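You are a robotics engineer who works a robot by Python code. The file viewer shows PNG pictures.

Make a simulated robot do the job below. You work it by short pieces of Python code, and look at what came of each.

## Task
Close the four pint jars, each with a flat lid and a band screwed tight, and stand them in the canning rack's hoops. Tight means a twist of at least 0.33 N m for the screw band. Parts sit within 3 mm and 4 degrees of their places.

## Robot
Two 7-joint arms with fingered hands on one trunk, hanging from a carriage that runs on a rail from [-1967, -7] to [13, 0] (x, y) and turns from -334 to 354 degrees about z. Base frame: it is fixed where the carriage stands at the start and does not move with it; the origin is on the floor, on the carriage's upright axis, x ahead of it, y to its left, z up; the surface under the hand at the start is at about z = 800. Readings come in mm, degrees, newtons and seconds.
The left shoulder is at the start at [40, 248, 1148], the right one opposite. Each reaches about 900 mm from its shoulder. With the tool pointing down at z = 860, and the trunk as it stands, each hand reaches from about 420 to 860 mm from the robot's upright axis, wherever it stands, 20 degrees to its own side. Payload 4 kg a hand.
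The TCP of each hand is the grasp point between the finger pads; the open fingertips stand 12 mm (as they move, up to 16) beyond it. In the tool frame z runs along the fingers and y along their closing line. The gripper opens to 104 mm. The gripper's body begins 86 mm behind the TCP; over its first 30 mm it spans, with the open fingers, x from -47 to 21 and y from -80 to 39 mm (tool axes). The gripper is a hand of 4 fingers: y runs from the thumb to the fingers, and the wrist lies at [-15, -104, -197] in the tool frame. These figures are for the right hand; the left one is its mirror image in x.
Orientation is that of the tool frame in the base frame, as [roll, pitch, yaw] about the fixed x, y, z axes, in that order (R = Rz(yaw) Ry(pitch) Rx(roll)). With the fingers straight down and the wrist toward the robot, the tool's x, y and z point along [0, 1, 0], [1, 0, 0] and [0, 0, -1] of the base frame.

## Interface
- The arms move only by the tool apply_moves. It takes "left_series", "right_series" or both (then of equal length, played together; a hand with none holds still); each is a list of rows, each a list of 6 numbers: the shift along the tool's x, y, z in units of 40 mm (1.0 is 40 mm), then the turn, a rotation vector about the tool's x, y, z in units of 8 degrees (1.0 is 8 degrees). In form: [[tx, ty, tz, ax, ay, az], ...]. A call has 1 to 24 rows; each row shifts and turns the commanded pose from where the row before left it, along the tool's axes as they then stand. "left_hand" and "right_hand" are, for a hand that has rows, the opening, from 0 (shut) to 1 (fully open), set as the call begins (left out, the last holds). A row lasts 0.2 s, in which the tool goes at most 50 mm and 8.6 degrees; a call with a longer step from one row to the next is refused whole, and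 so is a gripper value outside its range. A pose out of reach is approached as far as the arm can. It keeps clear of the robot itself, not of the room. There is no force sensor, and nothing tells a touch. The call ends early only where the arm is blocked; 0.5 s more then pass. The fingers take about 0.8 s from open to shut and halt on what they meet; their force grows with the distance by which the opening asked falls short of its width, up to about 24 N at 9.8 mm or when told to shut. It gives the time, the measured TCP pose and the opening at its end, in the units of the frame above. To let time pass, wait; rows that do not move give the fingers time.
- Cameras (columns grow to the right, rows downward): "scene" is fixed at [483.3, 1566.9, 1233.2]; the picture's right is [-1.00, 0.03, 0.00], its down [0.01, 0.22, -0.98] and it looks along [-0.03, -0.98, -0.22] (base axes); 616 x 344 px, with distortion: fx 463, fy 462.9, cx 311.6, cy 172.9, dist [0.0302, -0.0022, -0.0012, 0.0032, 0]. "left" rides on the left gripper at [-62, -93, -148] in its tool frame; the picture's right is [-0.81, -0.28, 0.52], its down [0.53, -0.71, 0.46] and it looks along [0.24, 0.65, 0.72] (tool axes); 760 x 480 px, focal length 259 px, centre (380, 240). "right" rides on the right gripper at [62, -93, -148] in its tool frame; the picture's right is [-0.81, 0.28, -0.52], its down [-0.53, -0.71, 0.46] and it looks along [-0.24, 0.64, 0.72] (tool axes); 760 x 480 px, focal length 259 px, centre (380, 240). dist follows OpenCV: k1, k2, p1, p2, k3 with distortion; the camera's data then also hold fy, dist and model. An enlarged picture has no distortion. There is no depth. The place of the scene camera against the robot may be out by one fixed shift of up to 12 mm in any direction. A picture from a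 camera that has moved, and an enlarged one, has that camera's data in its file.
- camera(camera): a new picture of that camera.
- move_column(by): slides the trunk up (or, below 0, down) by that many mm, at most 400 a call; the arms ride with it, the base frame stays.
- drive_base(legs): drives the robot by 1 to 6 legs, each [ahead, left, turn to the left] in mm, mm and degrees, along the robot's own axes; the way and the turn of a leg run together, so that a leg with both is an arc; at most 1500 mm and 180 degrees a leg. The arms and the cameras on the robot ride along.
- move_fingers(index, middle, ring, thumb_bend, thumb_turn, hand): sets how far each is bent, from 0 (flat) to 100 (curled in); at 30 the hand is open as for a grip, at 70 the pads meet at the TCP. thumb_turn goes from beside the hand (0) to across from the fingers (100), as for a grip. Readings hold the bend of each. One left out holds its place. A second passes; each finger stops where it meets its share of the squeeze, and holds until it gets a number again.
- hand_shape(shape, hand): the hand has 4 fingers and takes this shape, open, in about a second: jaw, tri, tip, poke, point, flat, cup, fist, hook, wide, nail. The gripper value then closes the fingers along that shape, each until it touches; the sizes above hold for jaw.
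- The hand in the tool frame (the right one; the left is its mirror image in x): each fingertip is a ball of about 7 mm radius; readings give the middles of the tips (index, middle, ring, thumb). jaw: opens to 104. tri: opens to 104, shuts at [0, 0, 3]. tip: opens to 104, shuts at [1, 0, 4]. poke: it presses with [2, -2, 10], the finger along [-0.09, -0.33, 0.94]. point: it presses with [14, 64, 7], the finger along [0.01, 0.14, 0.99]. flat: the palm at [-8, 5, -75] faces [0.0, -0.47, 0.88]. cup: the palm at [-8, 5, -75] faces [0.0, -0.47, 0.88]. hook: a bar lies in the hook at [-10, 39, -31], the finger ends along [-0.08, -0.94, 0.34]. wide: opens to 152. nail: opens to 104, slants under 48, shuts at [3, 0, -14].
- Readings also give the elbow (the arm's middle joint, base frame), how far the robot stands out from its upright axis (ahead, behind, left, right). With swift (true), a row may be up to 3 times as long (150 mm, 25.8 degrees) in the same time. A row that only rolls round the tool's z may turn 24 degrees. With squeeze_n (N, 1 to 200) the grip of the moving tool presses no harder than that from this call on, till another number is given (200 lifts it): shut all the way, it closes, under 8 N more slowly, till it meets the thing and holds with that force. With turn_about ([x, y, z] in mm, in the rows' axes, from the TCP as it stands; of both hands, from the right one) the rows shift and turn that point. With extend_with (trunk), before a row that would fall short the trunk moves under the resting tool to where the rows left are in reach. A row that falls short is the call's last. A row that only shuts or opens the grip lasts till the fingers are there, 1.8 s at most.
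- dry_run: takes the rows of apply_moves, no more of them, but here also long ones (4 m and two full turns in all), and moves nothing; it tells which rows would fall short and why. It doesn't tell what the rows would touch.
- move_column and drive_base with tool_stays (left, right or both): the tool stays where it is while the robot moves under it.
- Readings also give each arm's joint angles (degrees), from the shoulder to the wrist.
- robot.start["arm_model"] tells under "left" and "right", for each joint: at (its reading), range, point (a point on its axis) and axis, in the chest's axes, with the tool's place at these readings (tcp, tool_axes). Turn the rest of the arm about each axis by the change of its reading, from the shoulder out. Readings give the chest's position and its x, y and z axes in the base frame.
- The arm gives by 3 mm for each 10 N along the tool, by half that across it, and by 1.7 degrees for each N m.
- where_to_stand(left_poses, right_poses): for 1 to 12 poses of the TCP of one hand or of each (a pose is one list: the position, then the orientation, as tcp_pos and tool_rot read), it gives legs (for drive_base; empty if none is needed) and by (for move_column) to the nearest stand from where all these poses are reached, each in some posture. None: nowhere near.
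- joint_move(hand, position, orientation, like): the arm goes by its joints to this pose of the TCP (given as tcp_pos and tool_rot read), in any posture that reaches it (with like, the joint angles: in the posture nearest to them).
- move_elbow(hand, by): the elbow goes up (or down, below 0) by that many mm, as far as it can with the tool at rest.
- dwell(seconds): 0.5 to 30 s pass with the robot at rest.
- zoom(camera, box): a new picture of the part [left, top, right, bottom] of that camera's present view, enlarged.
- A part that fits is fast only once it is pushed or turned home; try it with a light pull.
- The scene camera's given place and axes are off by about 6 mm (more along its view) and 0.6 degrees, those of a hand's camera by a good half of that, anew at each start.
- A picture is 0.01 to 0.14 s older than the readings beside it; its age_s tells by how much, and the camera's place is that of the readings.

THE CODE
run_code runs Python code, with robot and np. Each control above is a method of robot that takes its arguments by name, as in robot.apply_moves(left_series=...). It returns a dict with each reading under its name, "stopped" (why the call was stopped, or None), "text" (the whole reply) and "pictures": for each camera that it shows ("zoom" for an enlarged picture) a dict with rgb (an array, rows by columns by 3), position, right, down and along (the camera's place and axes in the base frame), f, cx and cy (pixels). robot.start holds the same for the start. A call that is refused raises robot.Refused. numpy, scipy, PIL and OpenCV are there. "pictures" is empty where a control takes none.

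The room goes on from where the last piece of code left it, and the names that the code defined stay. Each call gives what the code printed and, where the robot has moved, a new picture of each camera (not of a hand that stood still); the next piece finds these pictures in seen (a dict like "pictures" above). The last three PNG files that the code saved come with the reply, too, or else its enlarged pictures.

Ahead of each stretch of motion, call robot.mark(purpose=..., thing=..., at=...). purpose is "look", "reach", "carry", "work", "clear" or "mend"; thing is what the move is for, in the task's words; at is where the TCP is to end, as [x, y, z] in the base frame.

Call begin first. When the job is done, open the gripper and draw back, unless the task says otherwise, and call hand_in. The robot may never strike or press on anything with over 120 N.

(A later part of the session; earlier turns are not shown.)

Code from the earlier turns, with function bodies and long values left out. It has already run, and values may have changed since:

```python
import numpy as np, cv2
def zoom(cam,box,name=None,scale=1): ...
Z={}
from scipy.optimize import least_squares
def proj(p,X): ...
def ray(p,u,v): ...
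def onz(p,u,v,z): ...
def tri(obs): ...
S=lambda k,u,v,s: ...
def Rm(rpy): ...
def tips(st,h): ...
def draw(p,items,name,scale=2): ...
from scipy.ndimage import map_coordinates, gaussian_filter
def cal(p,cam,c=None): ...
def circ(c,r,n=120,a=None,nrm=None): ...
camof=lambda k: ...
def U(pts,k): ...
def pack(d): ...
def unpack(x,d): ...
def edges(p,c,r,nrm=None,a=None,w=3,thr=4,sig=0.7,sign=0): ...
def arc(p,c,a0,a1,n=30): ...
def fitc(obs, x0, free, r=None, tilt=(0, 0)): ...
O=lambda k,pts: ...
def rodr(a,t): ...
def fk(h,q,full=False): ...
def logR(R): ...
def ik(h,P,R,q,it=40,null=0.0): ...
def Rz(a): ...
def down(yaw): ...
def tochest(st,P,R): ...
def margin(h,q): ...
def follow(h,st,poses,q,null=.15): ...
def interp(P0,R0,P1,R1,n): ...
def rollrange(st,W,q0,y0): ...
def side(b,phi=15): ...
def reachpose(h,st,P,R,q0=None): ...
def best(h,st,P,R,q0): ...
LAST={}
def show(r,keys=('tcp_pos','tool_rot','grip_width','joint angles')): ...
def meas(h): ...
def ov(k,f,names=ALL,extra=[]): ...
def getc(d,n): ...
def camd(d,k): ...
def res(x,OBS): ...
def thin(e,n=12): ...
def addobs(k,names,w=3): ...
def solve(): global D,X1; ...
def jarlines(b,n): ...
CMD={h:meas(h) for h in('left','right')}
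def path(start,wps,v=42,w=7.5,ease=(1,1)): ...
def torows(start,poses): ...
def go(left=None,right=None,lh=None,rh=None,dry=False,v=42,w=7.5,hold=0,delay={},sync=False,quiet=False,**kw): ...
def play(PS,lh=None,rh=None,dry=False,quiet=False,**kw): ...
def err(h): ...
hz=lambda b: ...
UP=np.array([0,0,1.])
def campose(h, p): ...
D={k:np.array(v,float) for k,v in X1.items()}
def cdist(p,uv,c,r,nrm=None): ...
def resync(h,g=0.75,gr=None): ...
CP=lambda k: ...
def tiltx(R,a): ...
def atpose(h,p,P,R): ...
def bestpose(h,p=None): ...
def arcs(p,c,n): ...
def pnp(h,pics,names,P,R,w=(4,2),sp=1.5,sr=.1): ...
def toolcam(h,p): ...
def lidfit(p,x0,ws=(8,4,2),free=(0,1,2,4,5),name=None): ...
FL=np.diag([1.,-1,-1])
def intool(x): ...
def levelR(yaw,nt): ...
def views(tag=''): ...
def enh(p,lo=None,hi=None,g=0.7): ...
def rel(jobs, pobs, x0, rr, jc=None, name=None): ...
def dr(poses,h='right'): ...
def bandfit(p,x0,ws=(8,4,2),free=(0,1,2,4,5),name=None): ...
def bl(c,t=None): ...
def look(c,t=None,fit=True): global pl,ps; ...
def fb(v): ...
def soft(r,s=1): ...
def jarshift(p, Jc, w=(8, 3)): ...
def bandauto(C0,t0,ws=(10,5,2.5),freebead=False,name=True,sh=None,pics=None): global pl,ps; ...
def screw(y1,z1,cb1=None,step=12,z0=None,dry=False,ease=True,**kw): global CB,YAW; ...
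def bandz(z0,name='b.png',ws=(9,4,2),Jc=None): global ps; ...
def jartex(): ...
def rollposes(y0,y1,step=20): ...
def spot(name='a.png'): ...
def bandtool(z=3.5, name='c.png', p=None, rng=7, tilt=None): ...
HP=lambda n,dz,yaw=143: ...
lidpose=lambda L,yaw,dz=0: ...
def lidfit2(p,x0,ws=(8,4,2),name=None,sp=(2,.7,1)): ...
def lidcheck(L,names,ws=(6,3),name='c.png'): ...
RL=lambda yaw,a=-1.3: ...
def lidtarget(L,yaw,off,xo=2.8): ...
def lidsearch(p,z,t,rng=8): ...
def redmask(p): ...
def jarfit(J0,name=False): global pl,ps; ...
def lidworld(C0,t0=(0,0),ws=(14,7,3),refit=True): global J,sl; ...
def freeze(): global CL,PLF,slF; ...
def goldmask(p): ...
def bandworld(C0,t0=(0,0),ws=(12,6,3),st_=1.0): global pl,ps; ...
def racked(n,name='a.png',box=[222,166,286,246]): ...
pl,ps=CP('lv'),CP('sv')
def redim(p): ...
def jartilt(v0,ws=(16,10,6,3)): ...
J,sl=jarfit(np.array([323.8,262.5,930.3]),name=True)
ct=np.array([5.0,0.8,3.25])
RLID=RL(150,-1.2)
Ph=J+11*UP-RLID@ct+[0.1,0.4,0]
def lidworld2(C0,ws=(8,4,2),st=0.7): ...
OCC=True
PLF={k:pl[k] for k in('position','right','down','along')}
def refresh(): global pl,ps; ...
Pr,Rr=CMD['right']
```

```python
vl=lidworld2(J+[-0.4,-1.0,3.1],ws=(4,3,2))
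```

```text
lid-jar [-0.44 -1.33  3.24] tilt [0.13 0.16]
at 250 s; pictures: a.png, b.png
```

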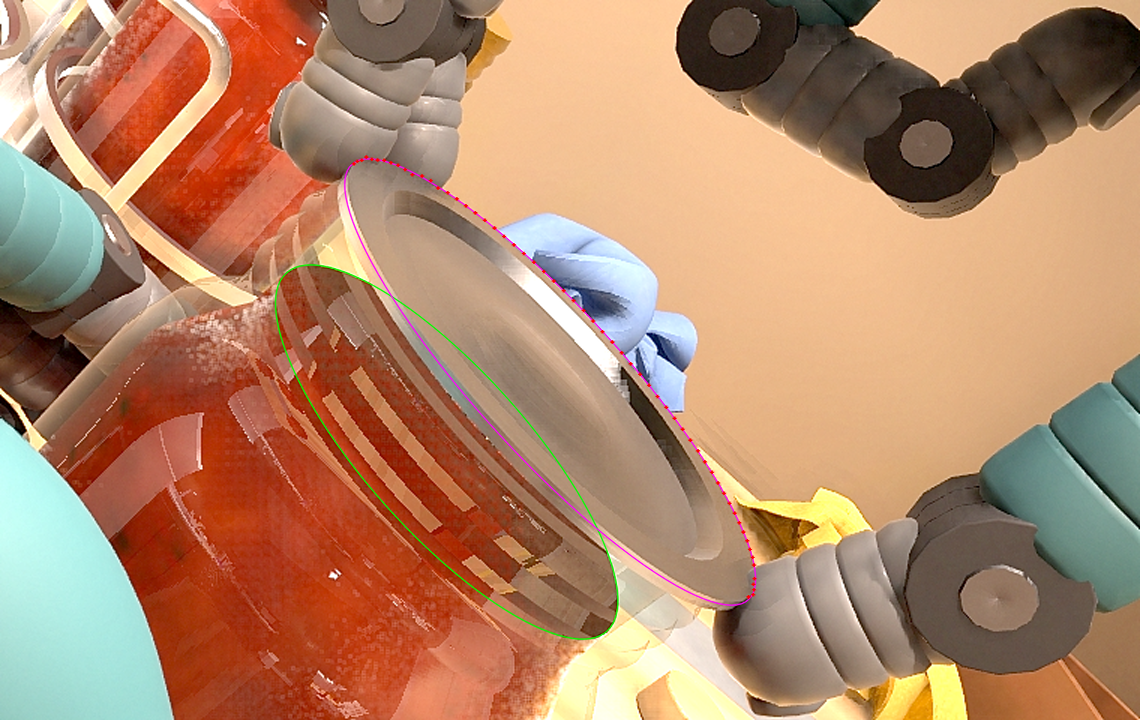

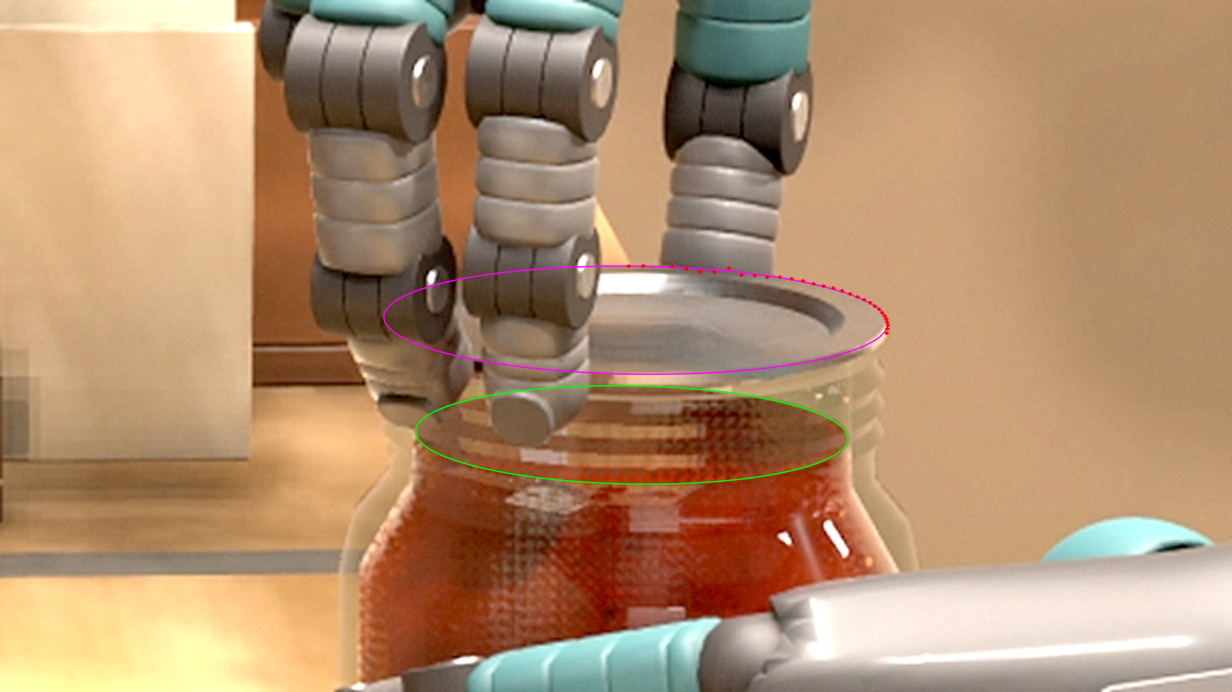

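```python
Pr,Rr=CMD['right']
go(right=[(Pr+[0.25,0.8,-1.5],Rr)],v=3)
refresh();vl=lidworld2(J+[0,0,1.7],ws=(5,3,2))
```

```text
t 250.7 stopped None chest [0.1, 0.7, 1217.3] [-4.5, -2.4, 24.5]
  left [327.7, 258.6, 875.2] [179.9, 75.0, 120.0] 65.6 [14.9, 66.1, -63.7, 120.1, 86.2, 14.8, 40.2]
  right [327.4, 257.8, 937.6] [178.7, 0.1, 150.0] 63.6 [86.1, 18.9, -100.6, 118.1, -136.4, 68.0, -104.4]
  err right [ 0.5 -1.   1.3] [ 0.04 -0.14  0.  ]
lid-jar [ 0.08 -0.76  1.32] tilt [ 0.46 -1.01]
at 251 s; pictures: scene, a.png, b.png
```

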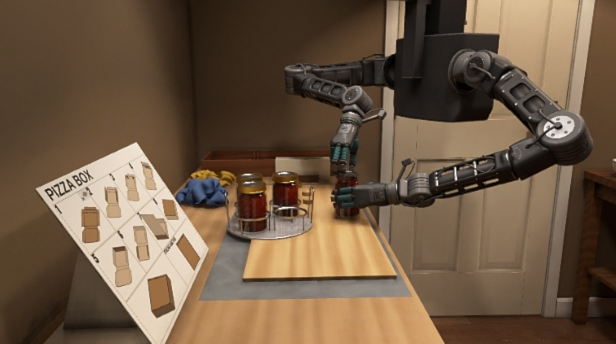

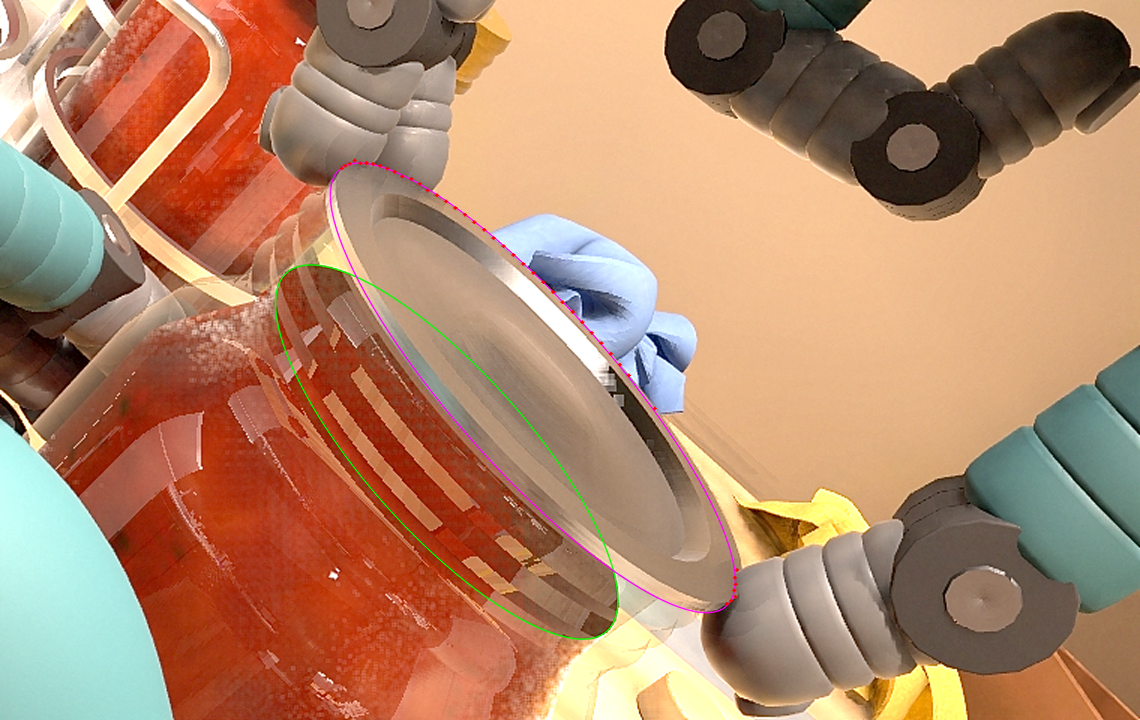

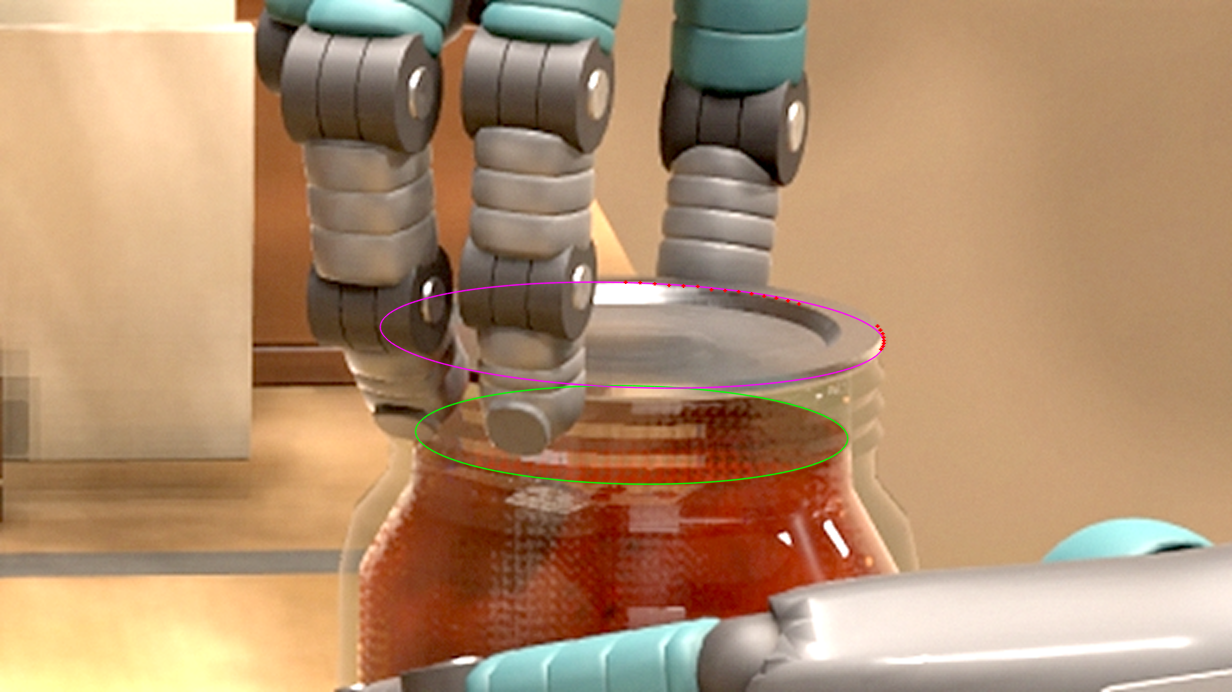

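```python
Pr,Rr=CMD['right'];B=D['B2'].copy();YB=138
PB=B-down(YB)@[1.0,-0.5,0]-[1.8,0.5,2.0]
wr=[(Pr+[0,0,24],Rr,14),(np.r_[355,190,968.],down(148)),(np.r_[455,-20,905.],down(140)),(PB+[-1,2,30],down(YB)),(PB,down(YB),14)]
n,f=path(CMD['right'],wr,38,7.5);rp=[CMD['right']]*4+f(n)
play({'right':rp},dry=True)
print(np.array([p[0] for p in rp]).round(0))
```

```text
right 19 rows: every row is in reach
right fingertips at the last pose, as now bent (base frame): [[507.0, -41.0, 819.0], [519.0, -55.0, 819.0], [500.0, -99.0, 882.0], [461.0, -106.0, 820.0]]
[[327. 259. 936.]
 [327. 259. 936.]
 [327. 259. 936.]
 [327. 259. 936.]
 [327. 259. 944.]
 [327. 259. 957.]
 [333. 244. 964.]
 [350. 201. 968.]
 [367. 162. 967.]
 [385. 124. 960.]
 [403.  86. 950.]
 [420.  49. 937.]
 [438.  13. 922.]
 [455. -19. 905.]
 [473. -53. 881.]
 [485. -75. 853.]
 [486. -77. 835.]
 [486. -77. 826.]
 [486. -77. 822.]]
at 251 s; pictures: scene
```

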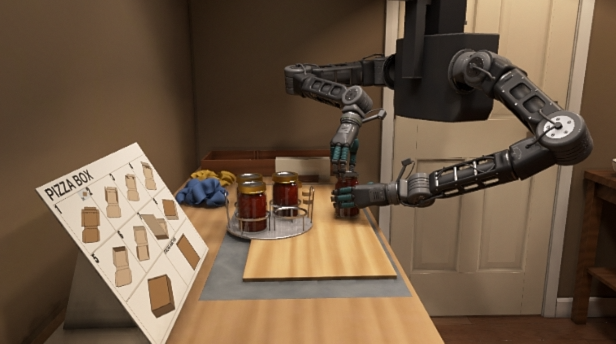

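```python
robot.mark(purpose='reach',thing='screw band for jar 4',at=list(PB))
play({'right':rp},rh=0.86)
refresh();OCC=False
vl=lidworld2(J+[0,0,1.3],ws=(6,3,2));freeze()
xb=bandtool(z=2.3,rng=5)
```

```text
t 255.5 stopped None chest [-0.0, 0.7, 1218.2] [-4.5, -2.4, 24.5]
  left [327.7, 258.7, 875.2] [179.6, 74.8, 119.8] 66.2 [14.9, 66.0, -63.8, 119.9, 85.9, 14.9, 40.5]
  right [487.9, -75.7, 823.7] [179.7, 0.0, 138.1] 91.0 [75.6, 80.6, -112.1, 128.1, -149.0, 35.2, -126.9]
  err right [1.6 1.5 1.5] [ 0.22 -0.2   0.1 ]
lid-jar [-0.08 -0.94  1.37] tilt [0.11 0.02]
band in tool (x,y,up) 0.52 -2.67 2.3
at 256 s; pictures: scene, right, a.png, b.png, c.png
```

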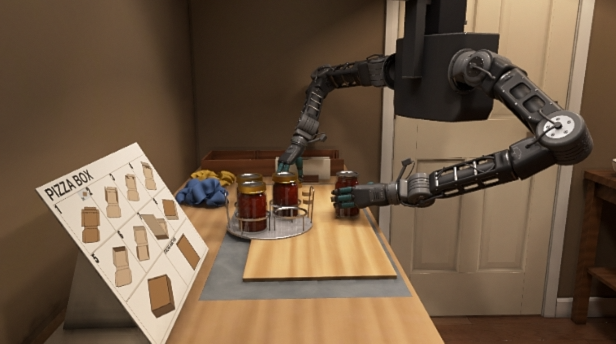

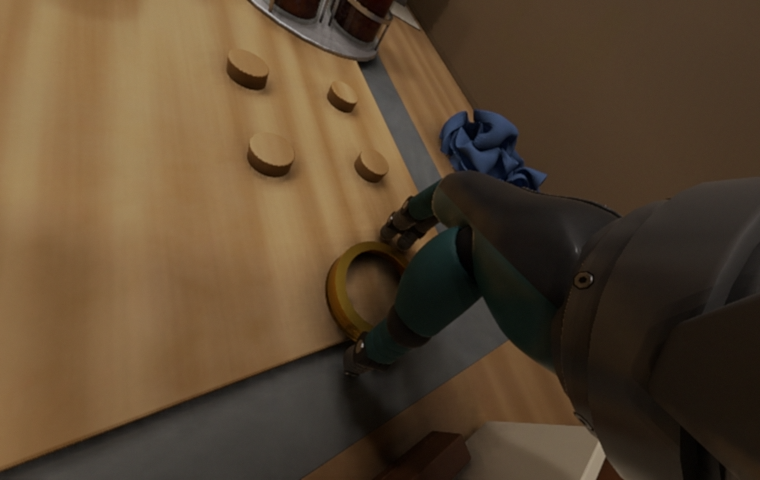

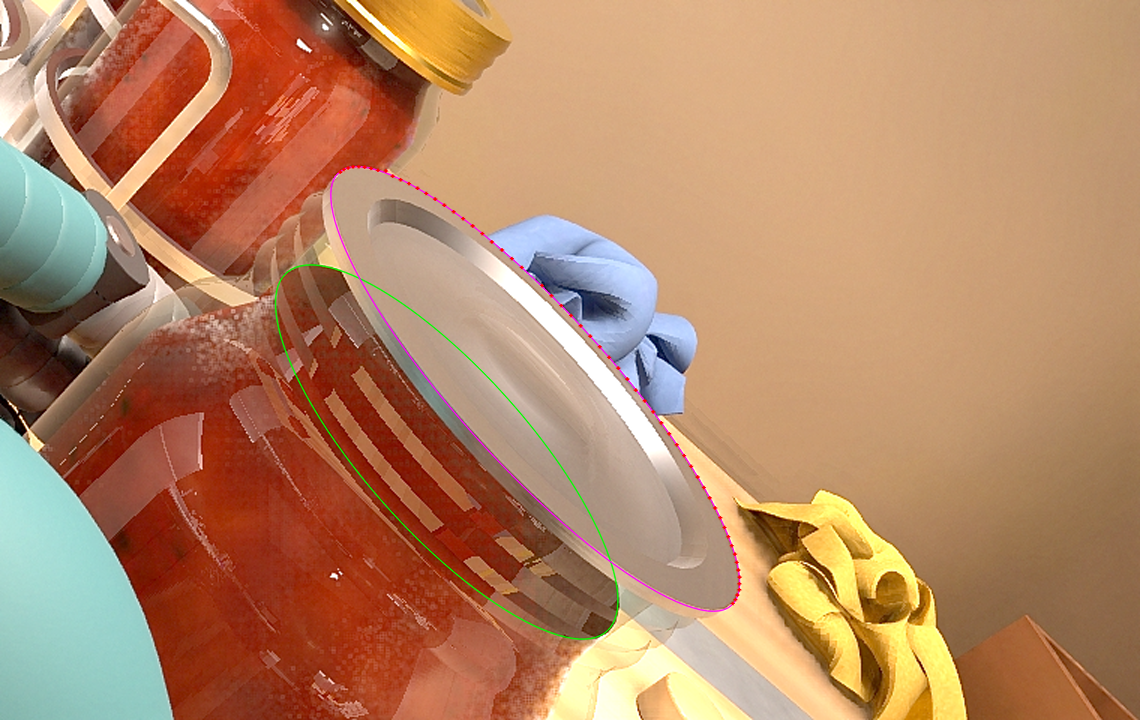

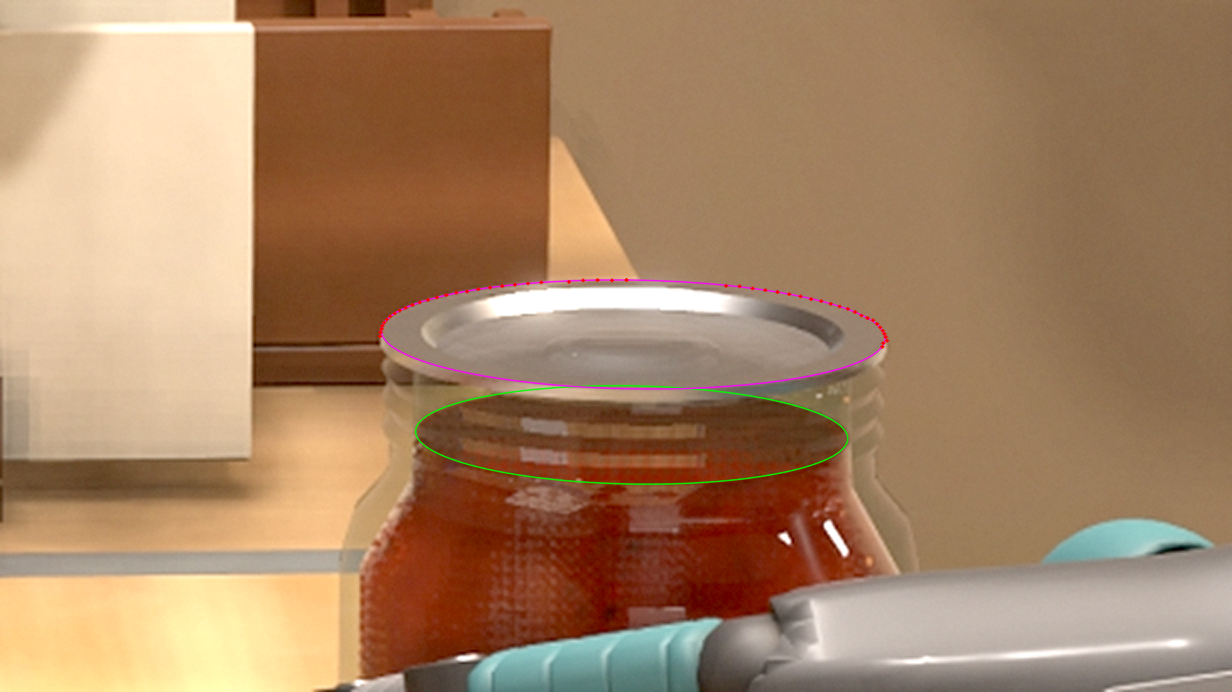

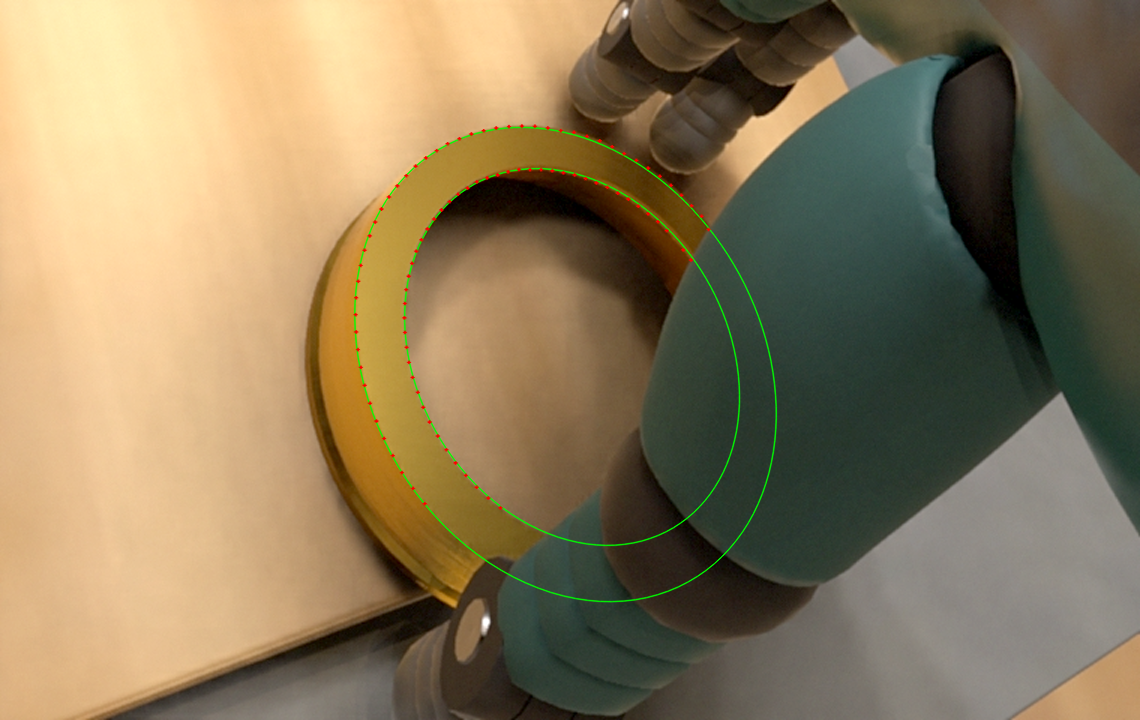

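```python
Pr,Rr=CMD['right']
go(right=[(Pr+Rr@[0,-2.2,0],Rr)],rh=0.0,squeeze_n=16,hold=6)
xb=bandtool(z=2.3,rng=4);print(LAST['right_fingertips'],LAST['right_grip_width'])
p=zoom('right',[320,215,440,365]);xf=bandfit(p,xb,ws=(3,2),free=(0,1,2,4,5),name=None);print(xf)
```

```text
t 257.4 stopped None chest [0.3, 0.6, 1217.5] [-4.5, -2.4, 24.5]
  left [327.7, 258.7, 875.2] [179.6, 74.8, 119.8] 66.3 [14.9, 66.0, -63.8, 119.9, 85.9, 14.9, 40.5]
  right [486.8, -78.5, 821.4] [179.7, 0.0, 138.1] 67.1 [75.4, 81.0, -112.2, 128.3, -149.3, 35.0, -126.9]
  err right [ 2.   0.3 -0.8] [ 0.22 -0.2   0.1 ]
band in tool (x,y,up) 0.87 1.16 2.3
[[9.4, 42.3, 3.6], [-8.9, 41.0, 4.5], [-25.5, -6.8, -61.8], [0.0, -42.0, 2.3]] 67.1
[ 0.71 -1.73  1.06 36.2  -0.64 -1.7 ]
at 257 s; pictures: scene, right, c.png
```

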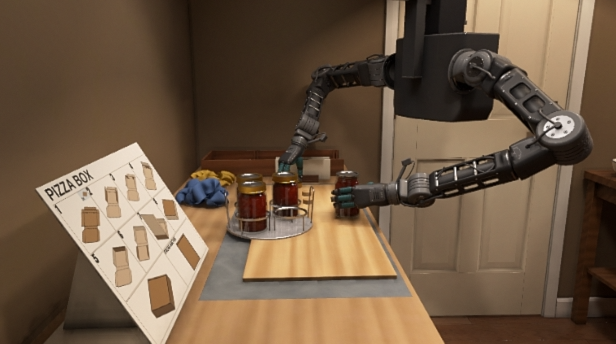

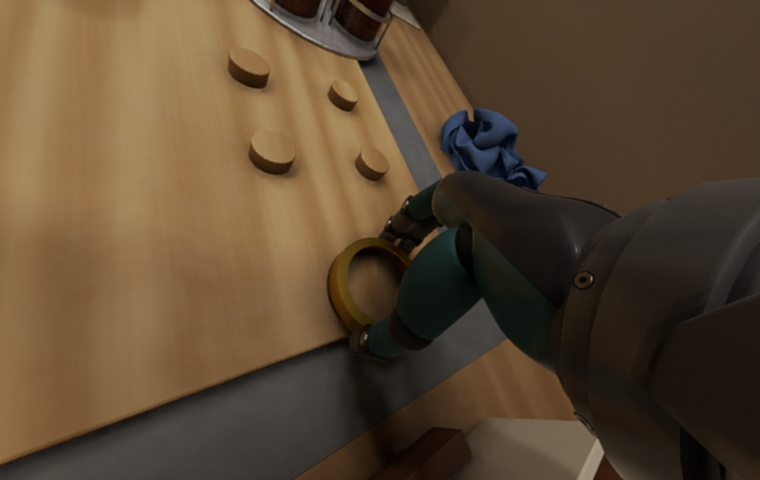

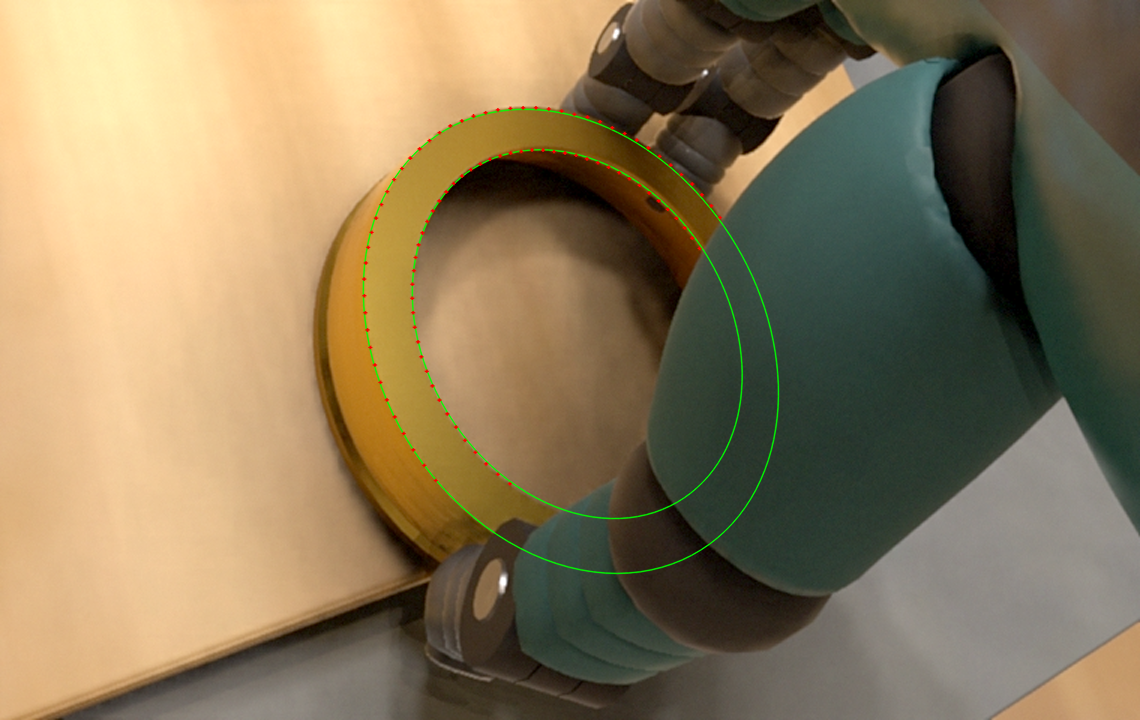

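```python
robot.mark(purpose='carry',thing='screw band to jar 4',at=list(CL+10*UP))
Pr,Rr=CMD['right'];xb=np.r_[0.85,-1.2,2.2,xb[3:]]
Ph=np.r_[CL[:2],CL[2]+23]-down(178)@(FL@xb[:3])+[-0.2,-0.2,-.6]
go(right=[(Pr+[-1,2,26],Rr,16),(np.r_[440,10,905.],down(149)),(np.r_[355,180,968.],down(170)),(Ph+[4,-9,14],down(177.5)),(Ph,down(178),12)],v=38,hold=1)
YAW=178
vb=bandworld(CL+21.5*UP)
xb2=bandtool(z=2.3,rng=4,name=None)
```

```text
t 260.5 stopped None chest [0.1, 0.6, 1218.6] [-4.5, -2.3, 24.5]
  left [327.8, 258.6, 875.0] [-179.7, 75.0, 120.4] 65.9 [15.4, 65.9, -64.5, 119.6, 85.4, 15.2, 41.0]
  right [323.4, 260.4, 952.2] [-179.9, 0.0, 177.7] 65.6 [90.0, 22.6, -101.2, 114.5, -117.6, 48.8, -140.2]
  err right [-0.1 -0.3  0.2] [-0.1  0.  -0.3]
band-lid [-1.15  3.23 21.23] tilt [-2.06 -1.07]
band in tool (x,y,up) 1.11 1.89 2.3
at 261 s; pictures: scene, right, a.png, b.png
```

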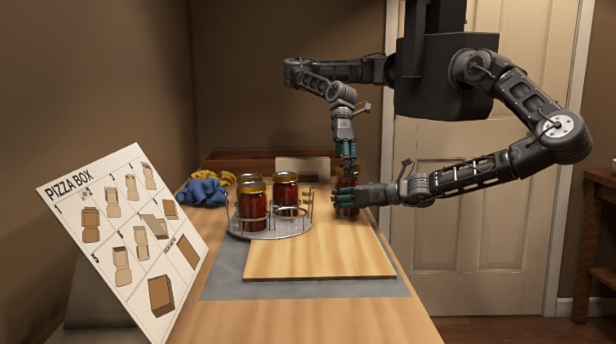

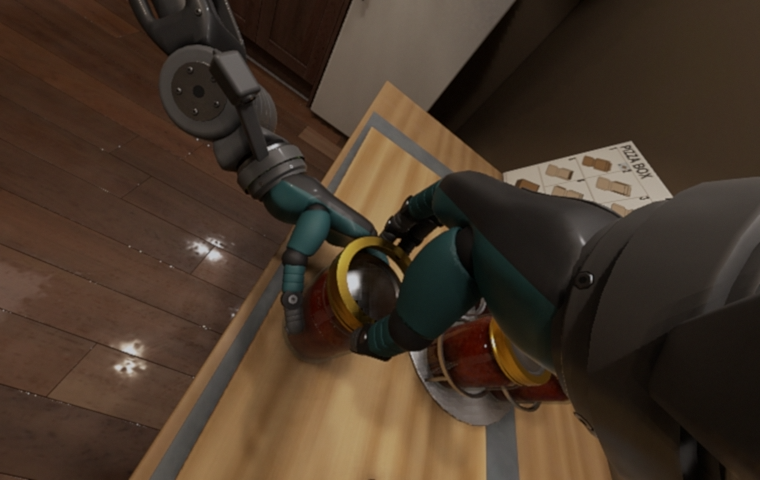

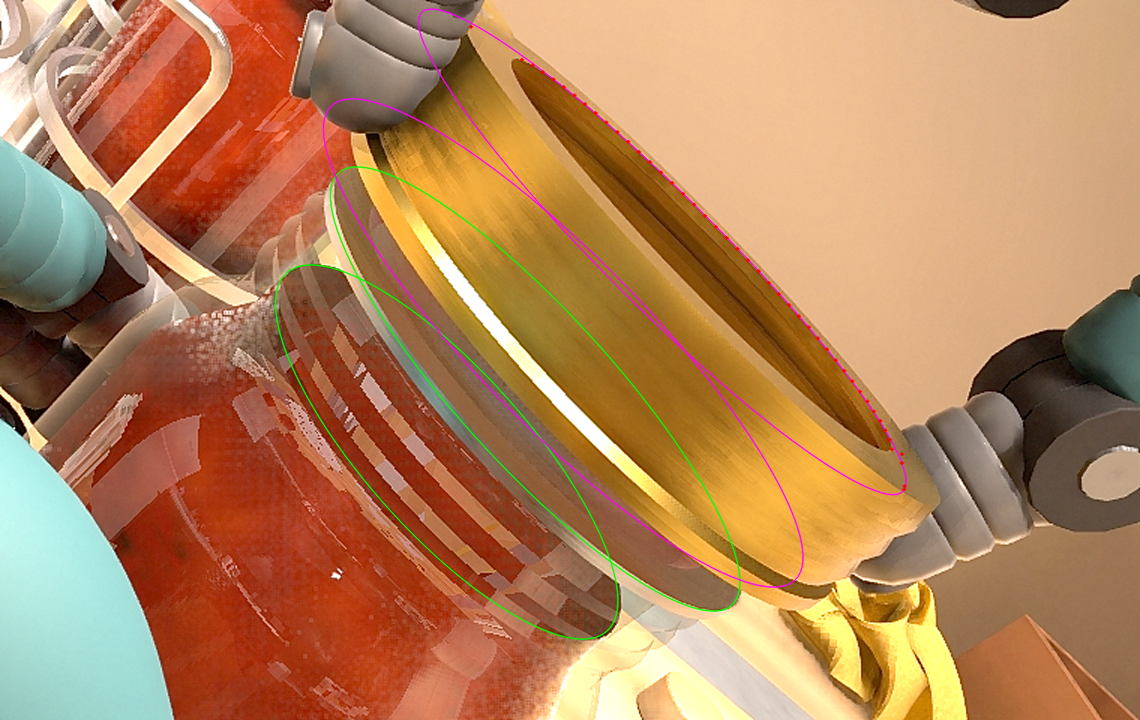

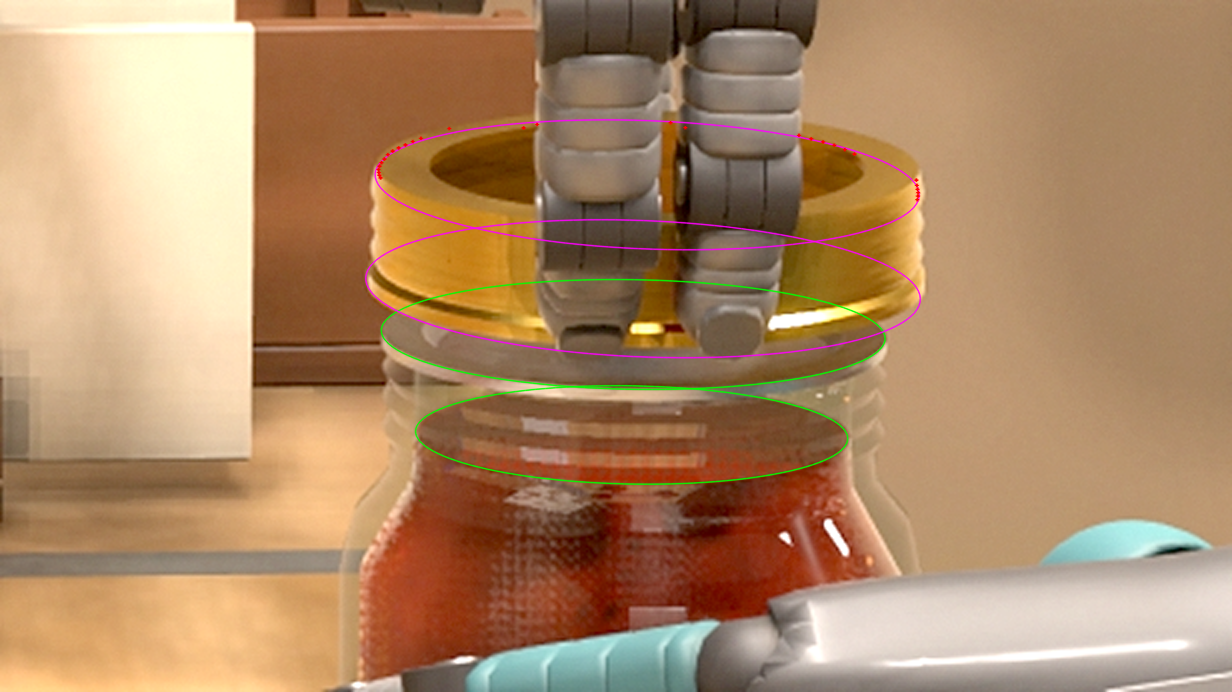

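```python
from scipy.optimize import minimize
def bandw2(C0,t0=(0,0),rng=3,new=True):
    if new: refresh()
    cams=[(enh(pl),slF),(enh(ps),np.zeros(3))];GS=[]
    for p,s_ in cams:
        im=gaussian_filter(p['rgb'].astype(float),(1.3,1.3,0));GS.append(np.minimum(np.sqrt(sum(np.gradient(im[...,c],axis=a)**2 for c in range(3) for a in(0,1))),7))
    AR=[(arc(p,C0+s_,-100,100,50),arc(p,C0+s_,-180,180,80)) for p,s_ in cams]
    def score(u):
        t=0
        for (p,s_),G,(a1,a2) in zip(cams,GS,AR):
            uv=np.r_[proj(p,circ(u[:3]+s_,36.2,a=a1,nrm=u[3:])),proj(p,circ(u[:3]+s_,28.9,a=a2,nrm=u[3:]))]
            t+=map_coordinates(G,[uv[:,1],uv[:,0]],order=1).mean()
        return -t
    g=np.arange(-rng,rng+.1,.6);c=sorted(((score(np.r_[C0+[a,b,d],t0]),a,b,d) for a in g for b in g for d in g))[:6]
    rs=[minimize(score,np.r_[C0+k[1:],t0],method='Nelder-Mead',options=dict(initial_simplex=np.r_[C0+k[1:],t0]+np.r_[np.zeros((1,5)),np.diag([.4,.4,.3,.7,.7])],xatol=.01,fatol=1e-4)) for k in c]
    r=min(rs,key=lambda r:r.fun);v=r.x
    for (p,s_),f_,sc in zip(cams,('a.png','b.png'),(1.5,2)):
        draw(p,[('line',circ(CL+s_,33.7)),('line',circ(v[:3]+s_,28.9,nrm=v[3:]),(255,0,255))]+bl(v[:3]+s_,v[3:]),f_,sc)
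    print('band-lid',v[:3]-CL,'tilt',v[3:],'score',r.fun);return v
vb=bandw2(CL+[-1.5,-0.5,23])
```

```text
band-lid [-1.49 -0.26 23.07] tilt [-0.34  0.77] score -13.461762645696487
at 261 s; pictures: a.png, b.png
```

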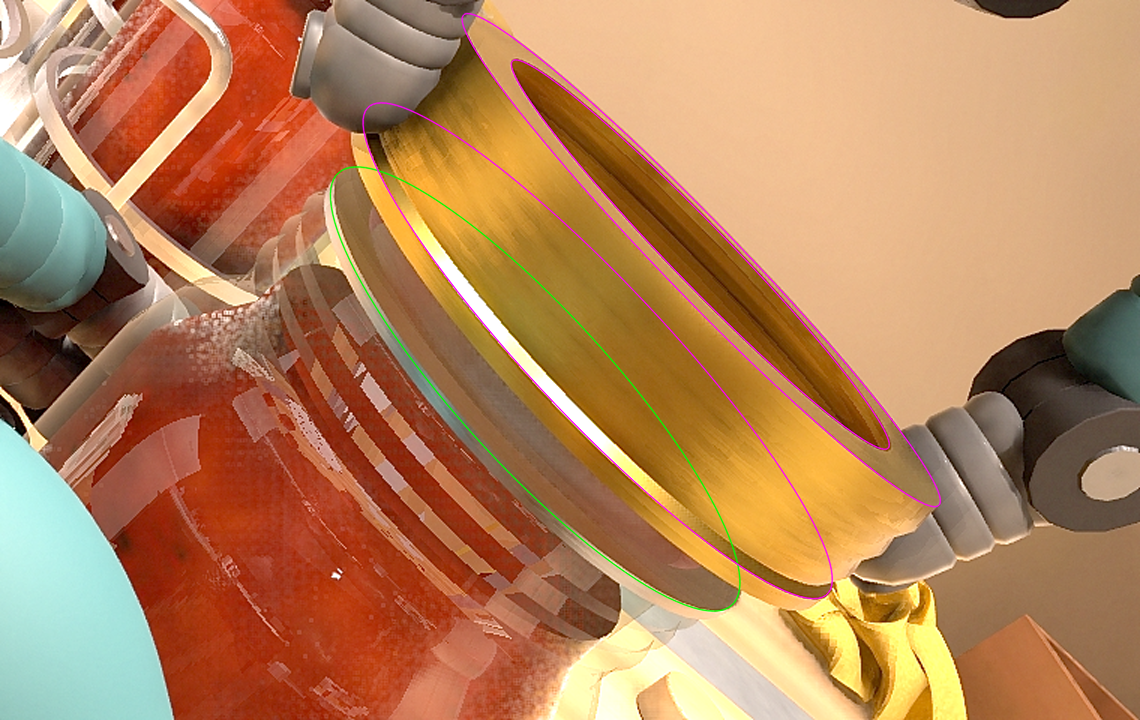

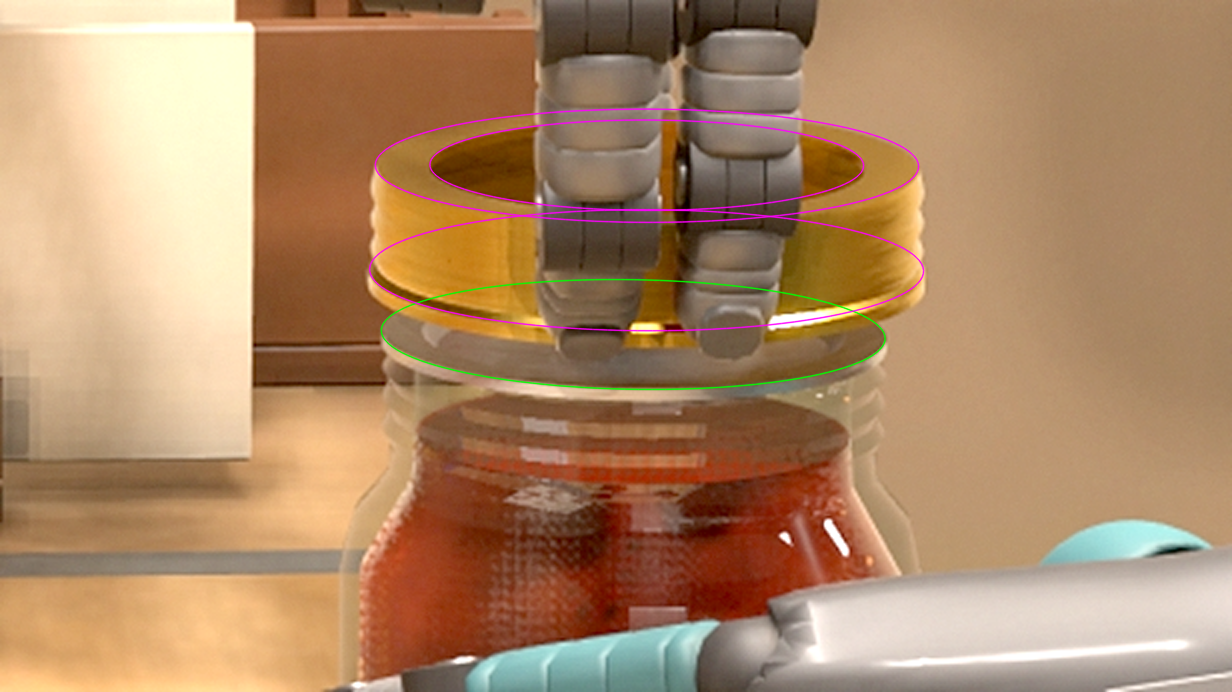

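```python
Pr,Rr=CMD['right']
go(right=[(Pr+[1.5,0.5,-4.6],Rr)],v=3,hold=1)
vb=bandw2(CL+[0,0,18.4],t0=vb[3:],rng=1.8)
```

```text
t 261.6 stopped None chest [0.1, 0.6, 1218.6] [-4.5, -2.4, 24.5]
  left [327.8, 258.6, 875.0] [-179.7, 74.9, 120.4] 65.9 [15.4, 65.9, -64.5, 119.6, 85.4, 15.2, 41.0]
  right [324.2, 261.1, 949.5] [-179.9, 0.0, 177.7] 65.6 [89.6, 22.5, -101.5, 114.0, -118.1, 48.4, -140.4]
  err right [-0.8 -0.1  2.1] [-0.1  0.  -0.3]
band-lid [ 0.59  0.97 18.5 ] tilt [-0.21  0.81] score -13.344022232379553
at 262 s; pictures: scene, right, a.png, b.png
```

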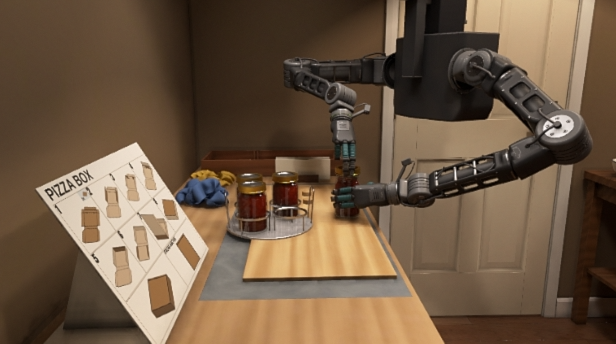

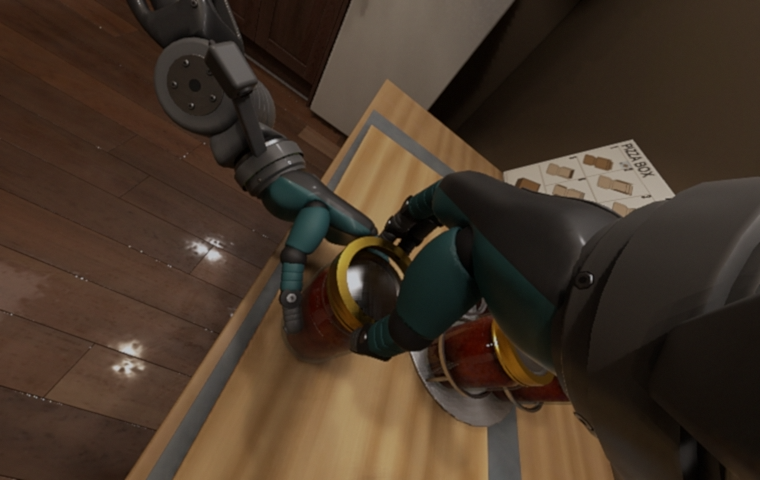

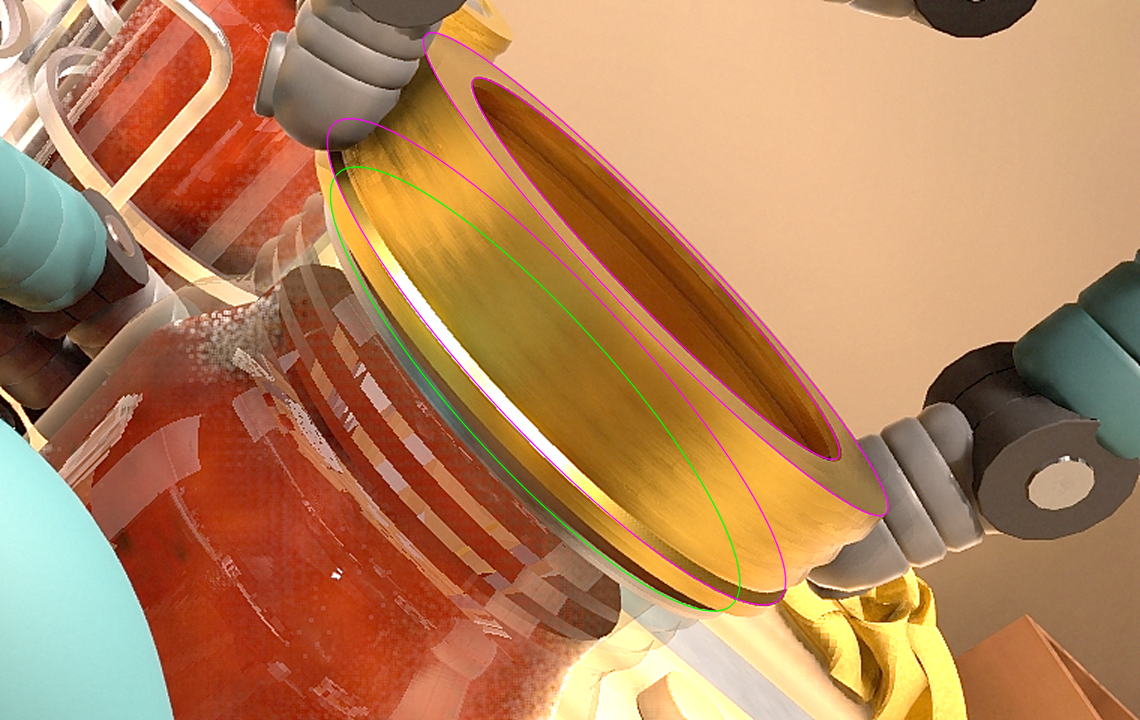

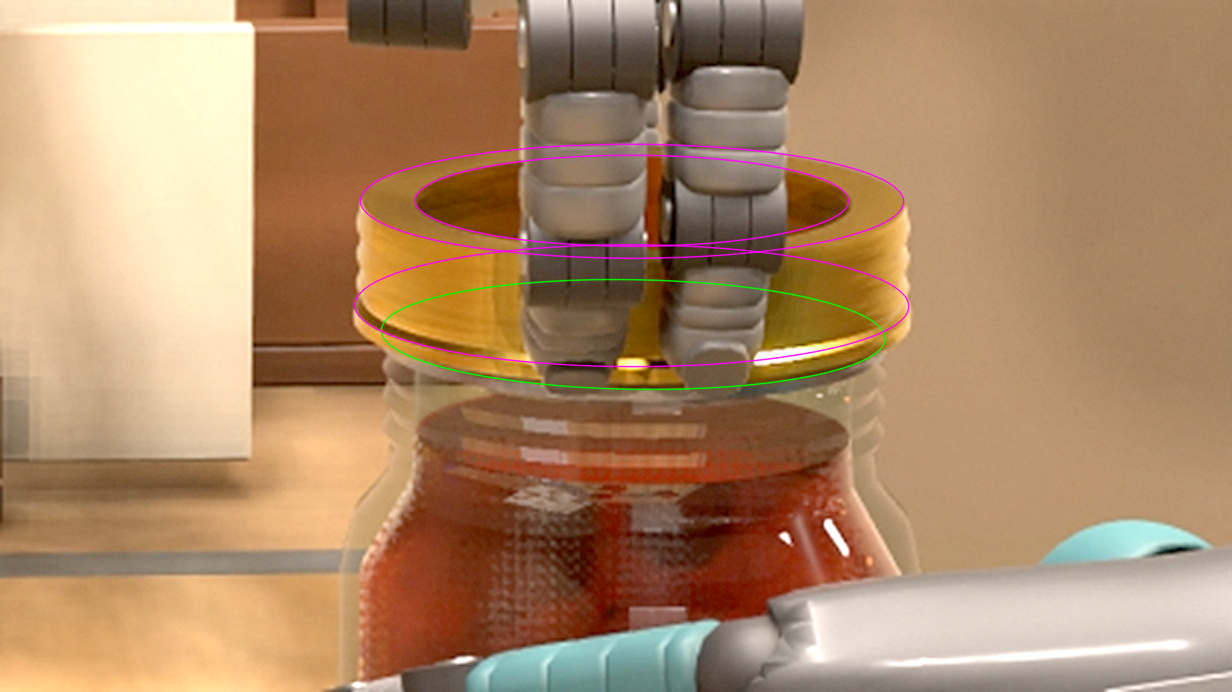

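```python
Pr,Rr=CMD['right']
play({'right':[(Pr+[-0.2,-0.4,-z],Rr) for z in(0.5,2,3.6,5.2)]})
vb=bandw2(CL+[0,0,13.4],t0=vb[3:],rng=1.8)
```

```text
t 262.7 stopped None chest [0.1, 0.5, 1218.6] [-4.5, -2.3, 24.5]
  left [327.8, 258.7, 875.0] [-179.8, 74.9, 120.5] 65.9 [15.4, 65.9, -64.4, 119.6, 85.6, 15.2, 40.8]
  right [325.3, 261.4, 941.7] [-179.9, 0.0, 177.7] 65.6 [89.2, 22.7, -101.9, 114.0, -118.8, 48.1, -140.3]
  err right [ 0.5  0.6 -0.5] [-0.1  0.  -0.3]
band-lid [ 0.96 -0.42 13.85] tilt [0.09 0.54] score -13.193319685635014
at 263 s; pictures: scene, right, a.png, b.png
```

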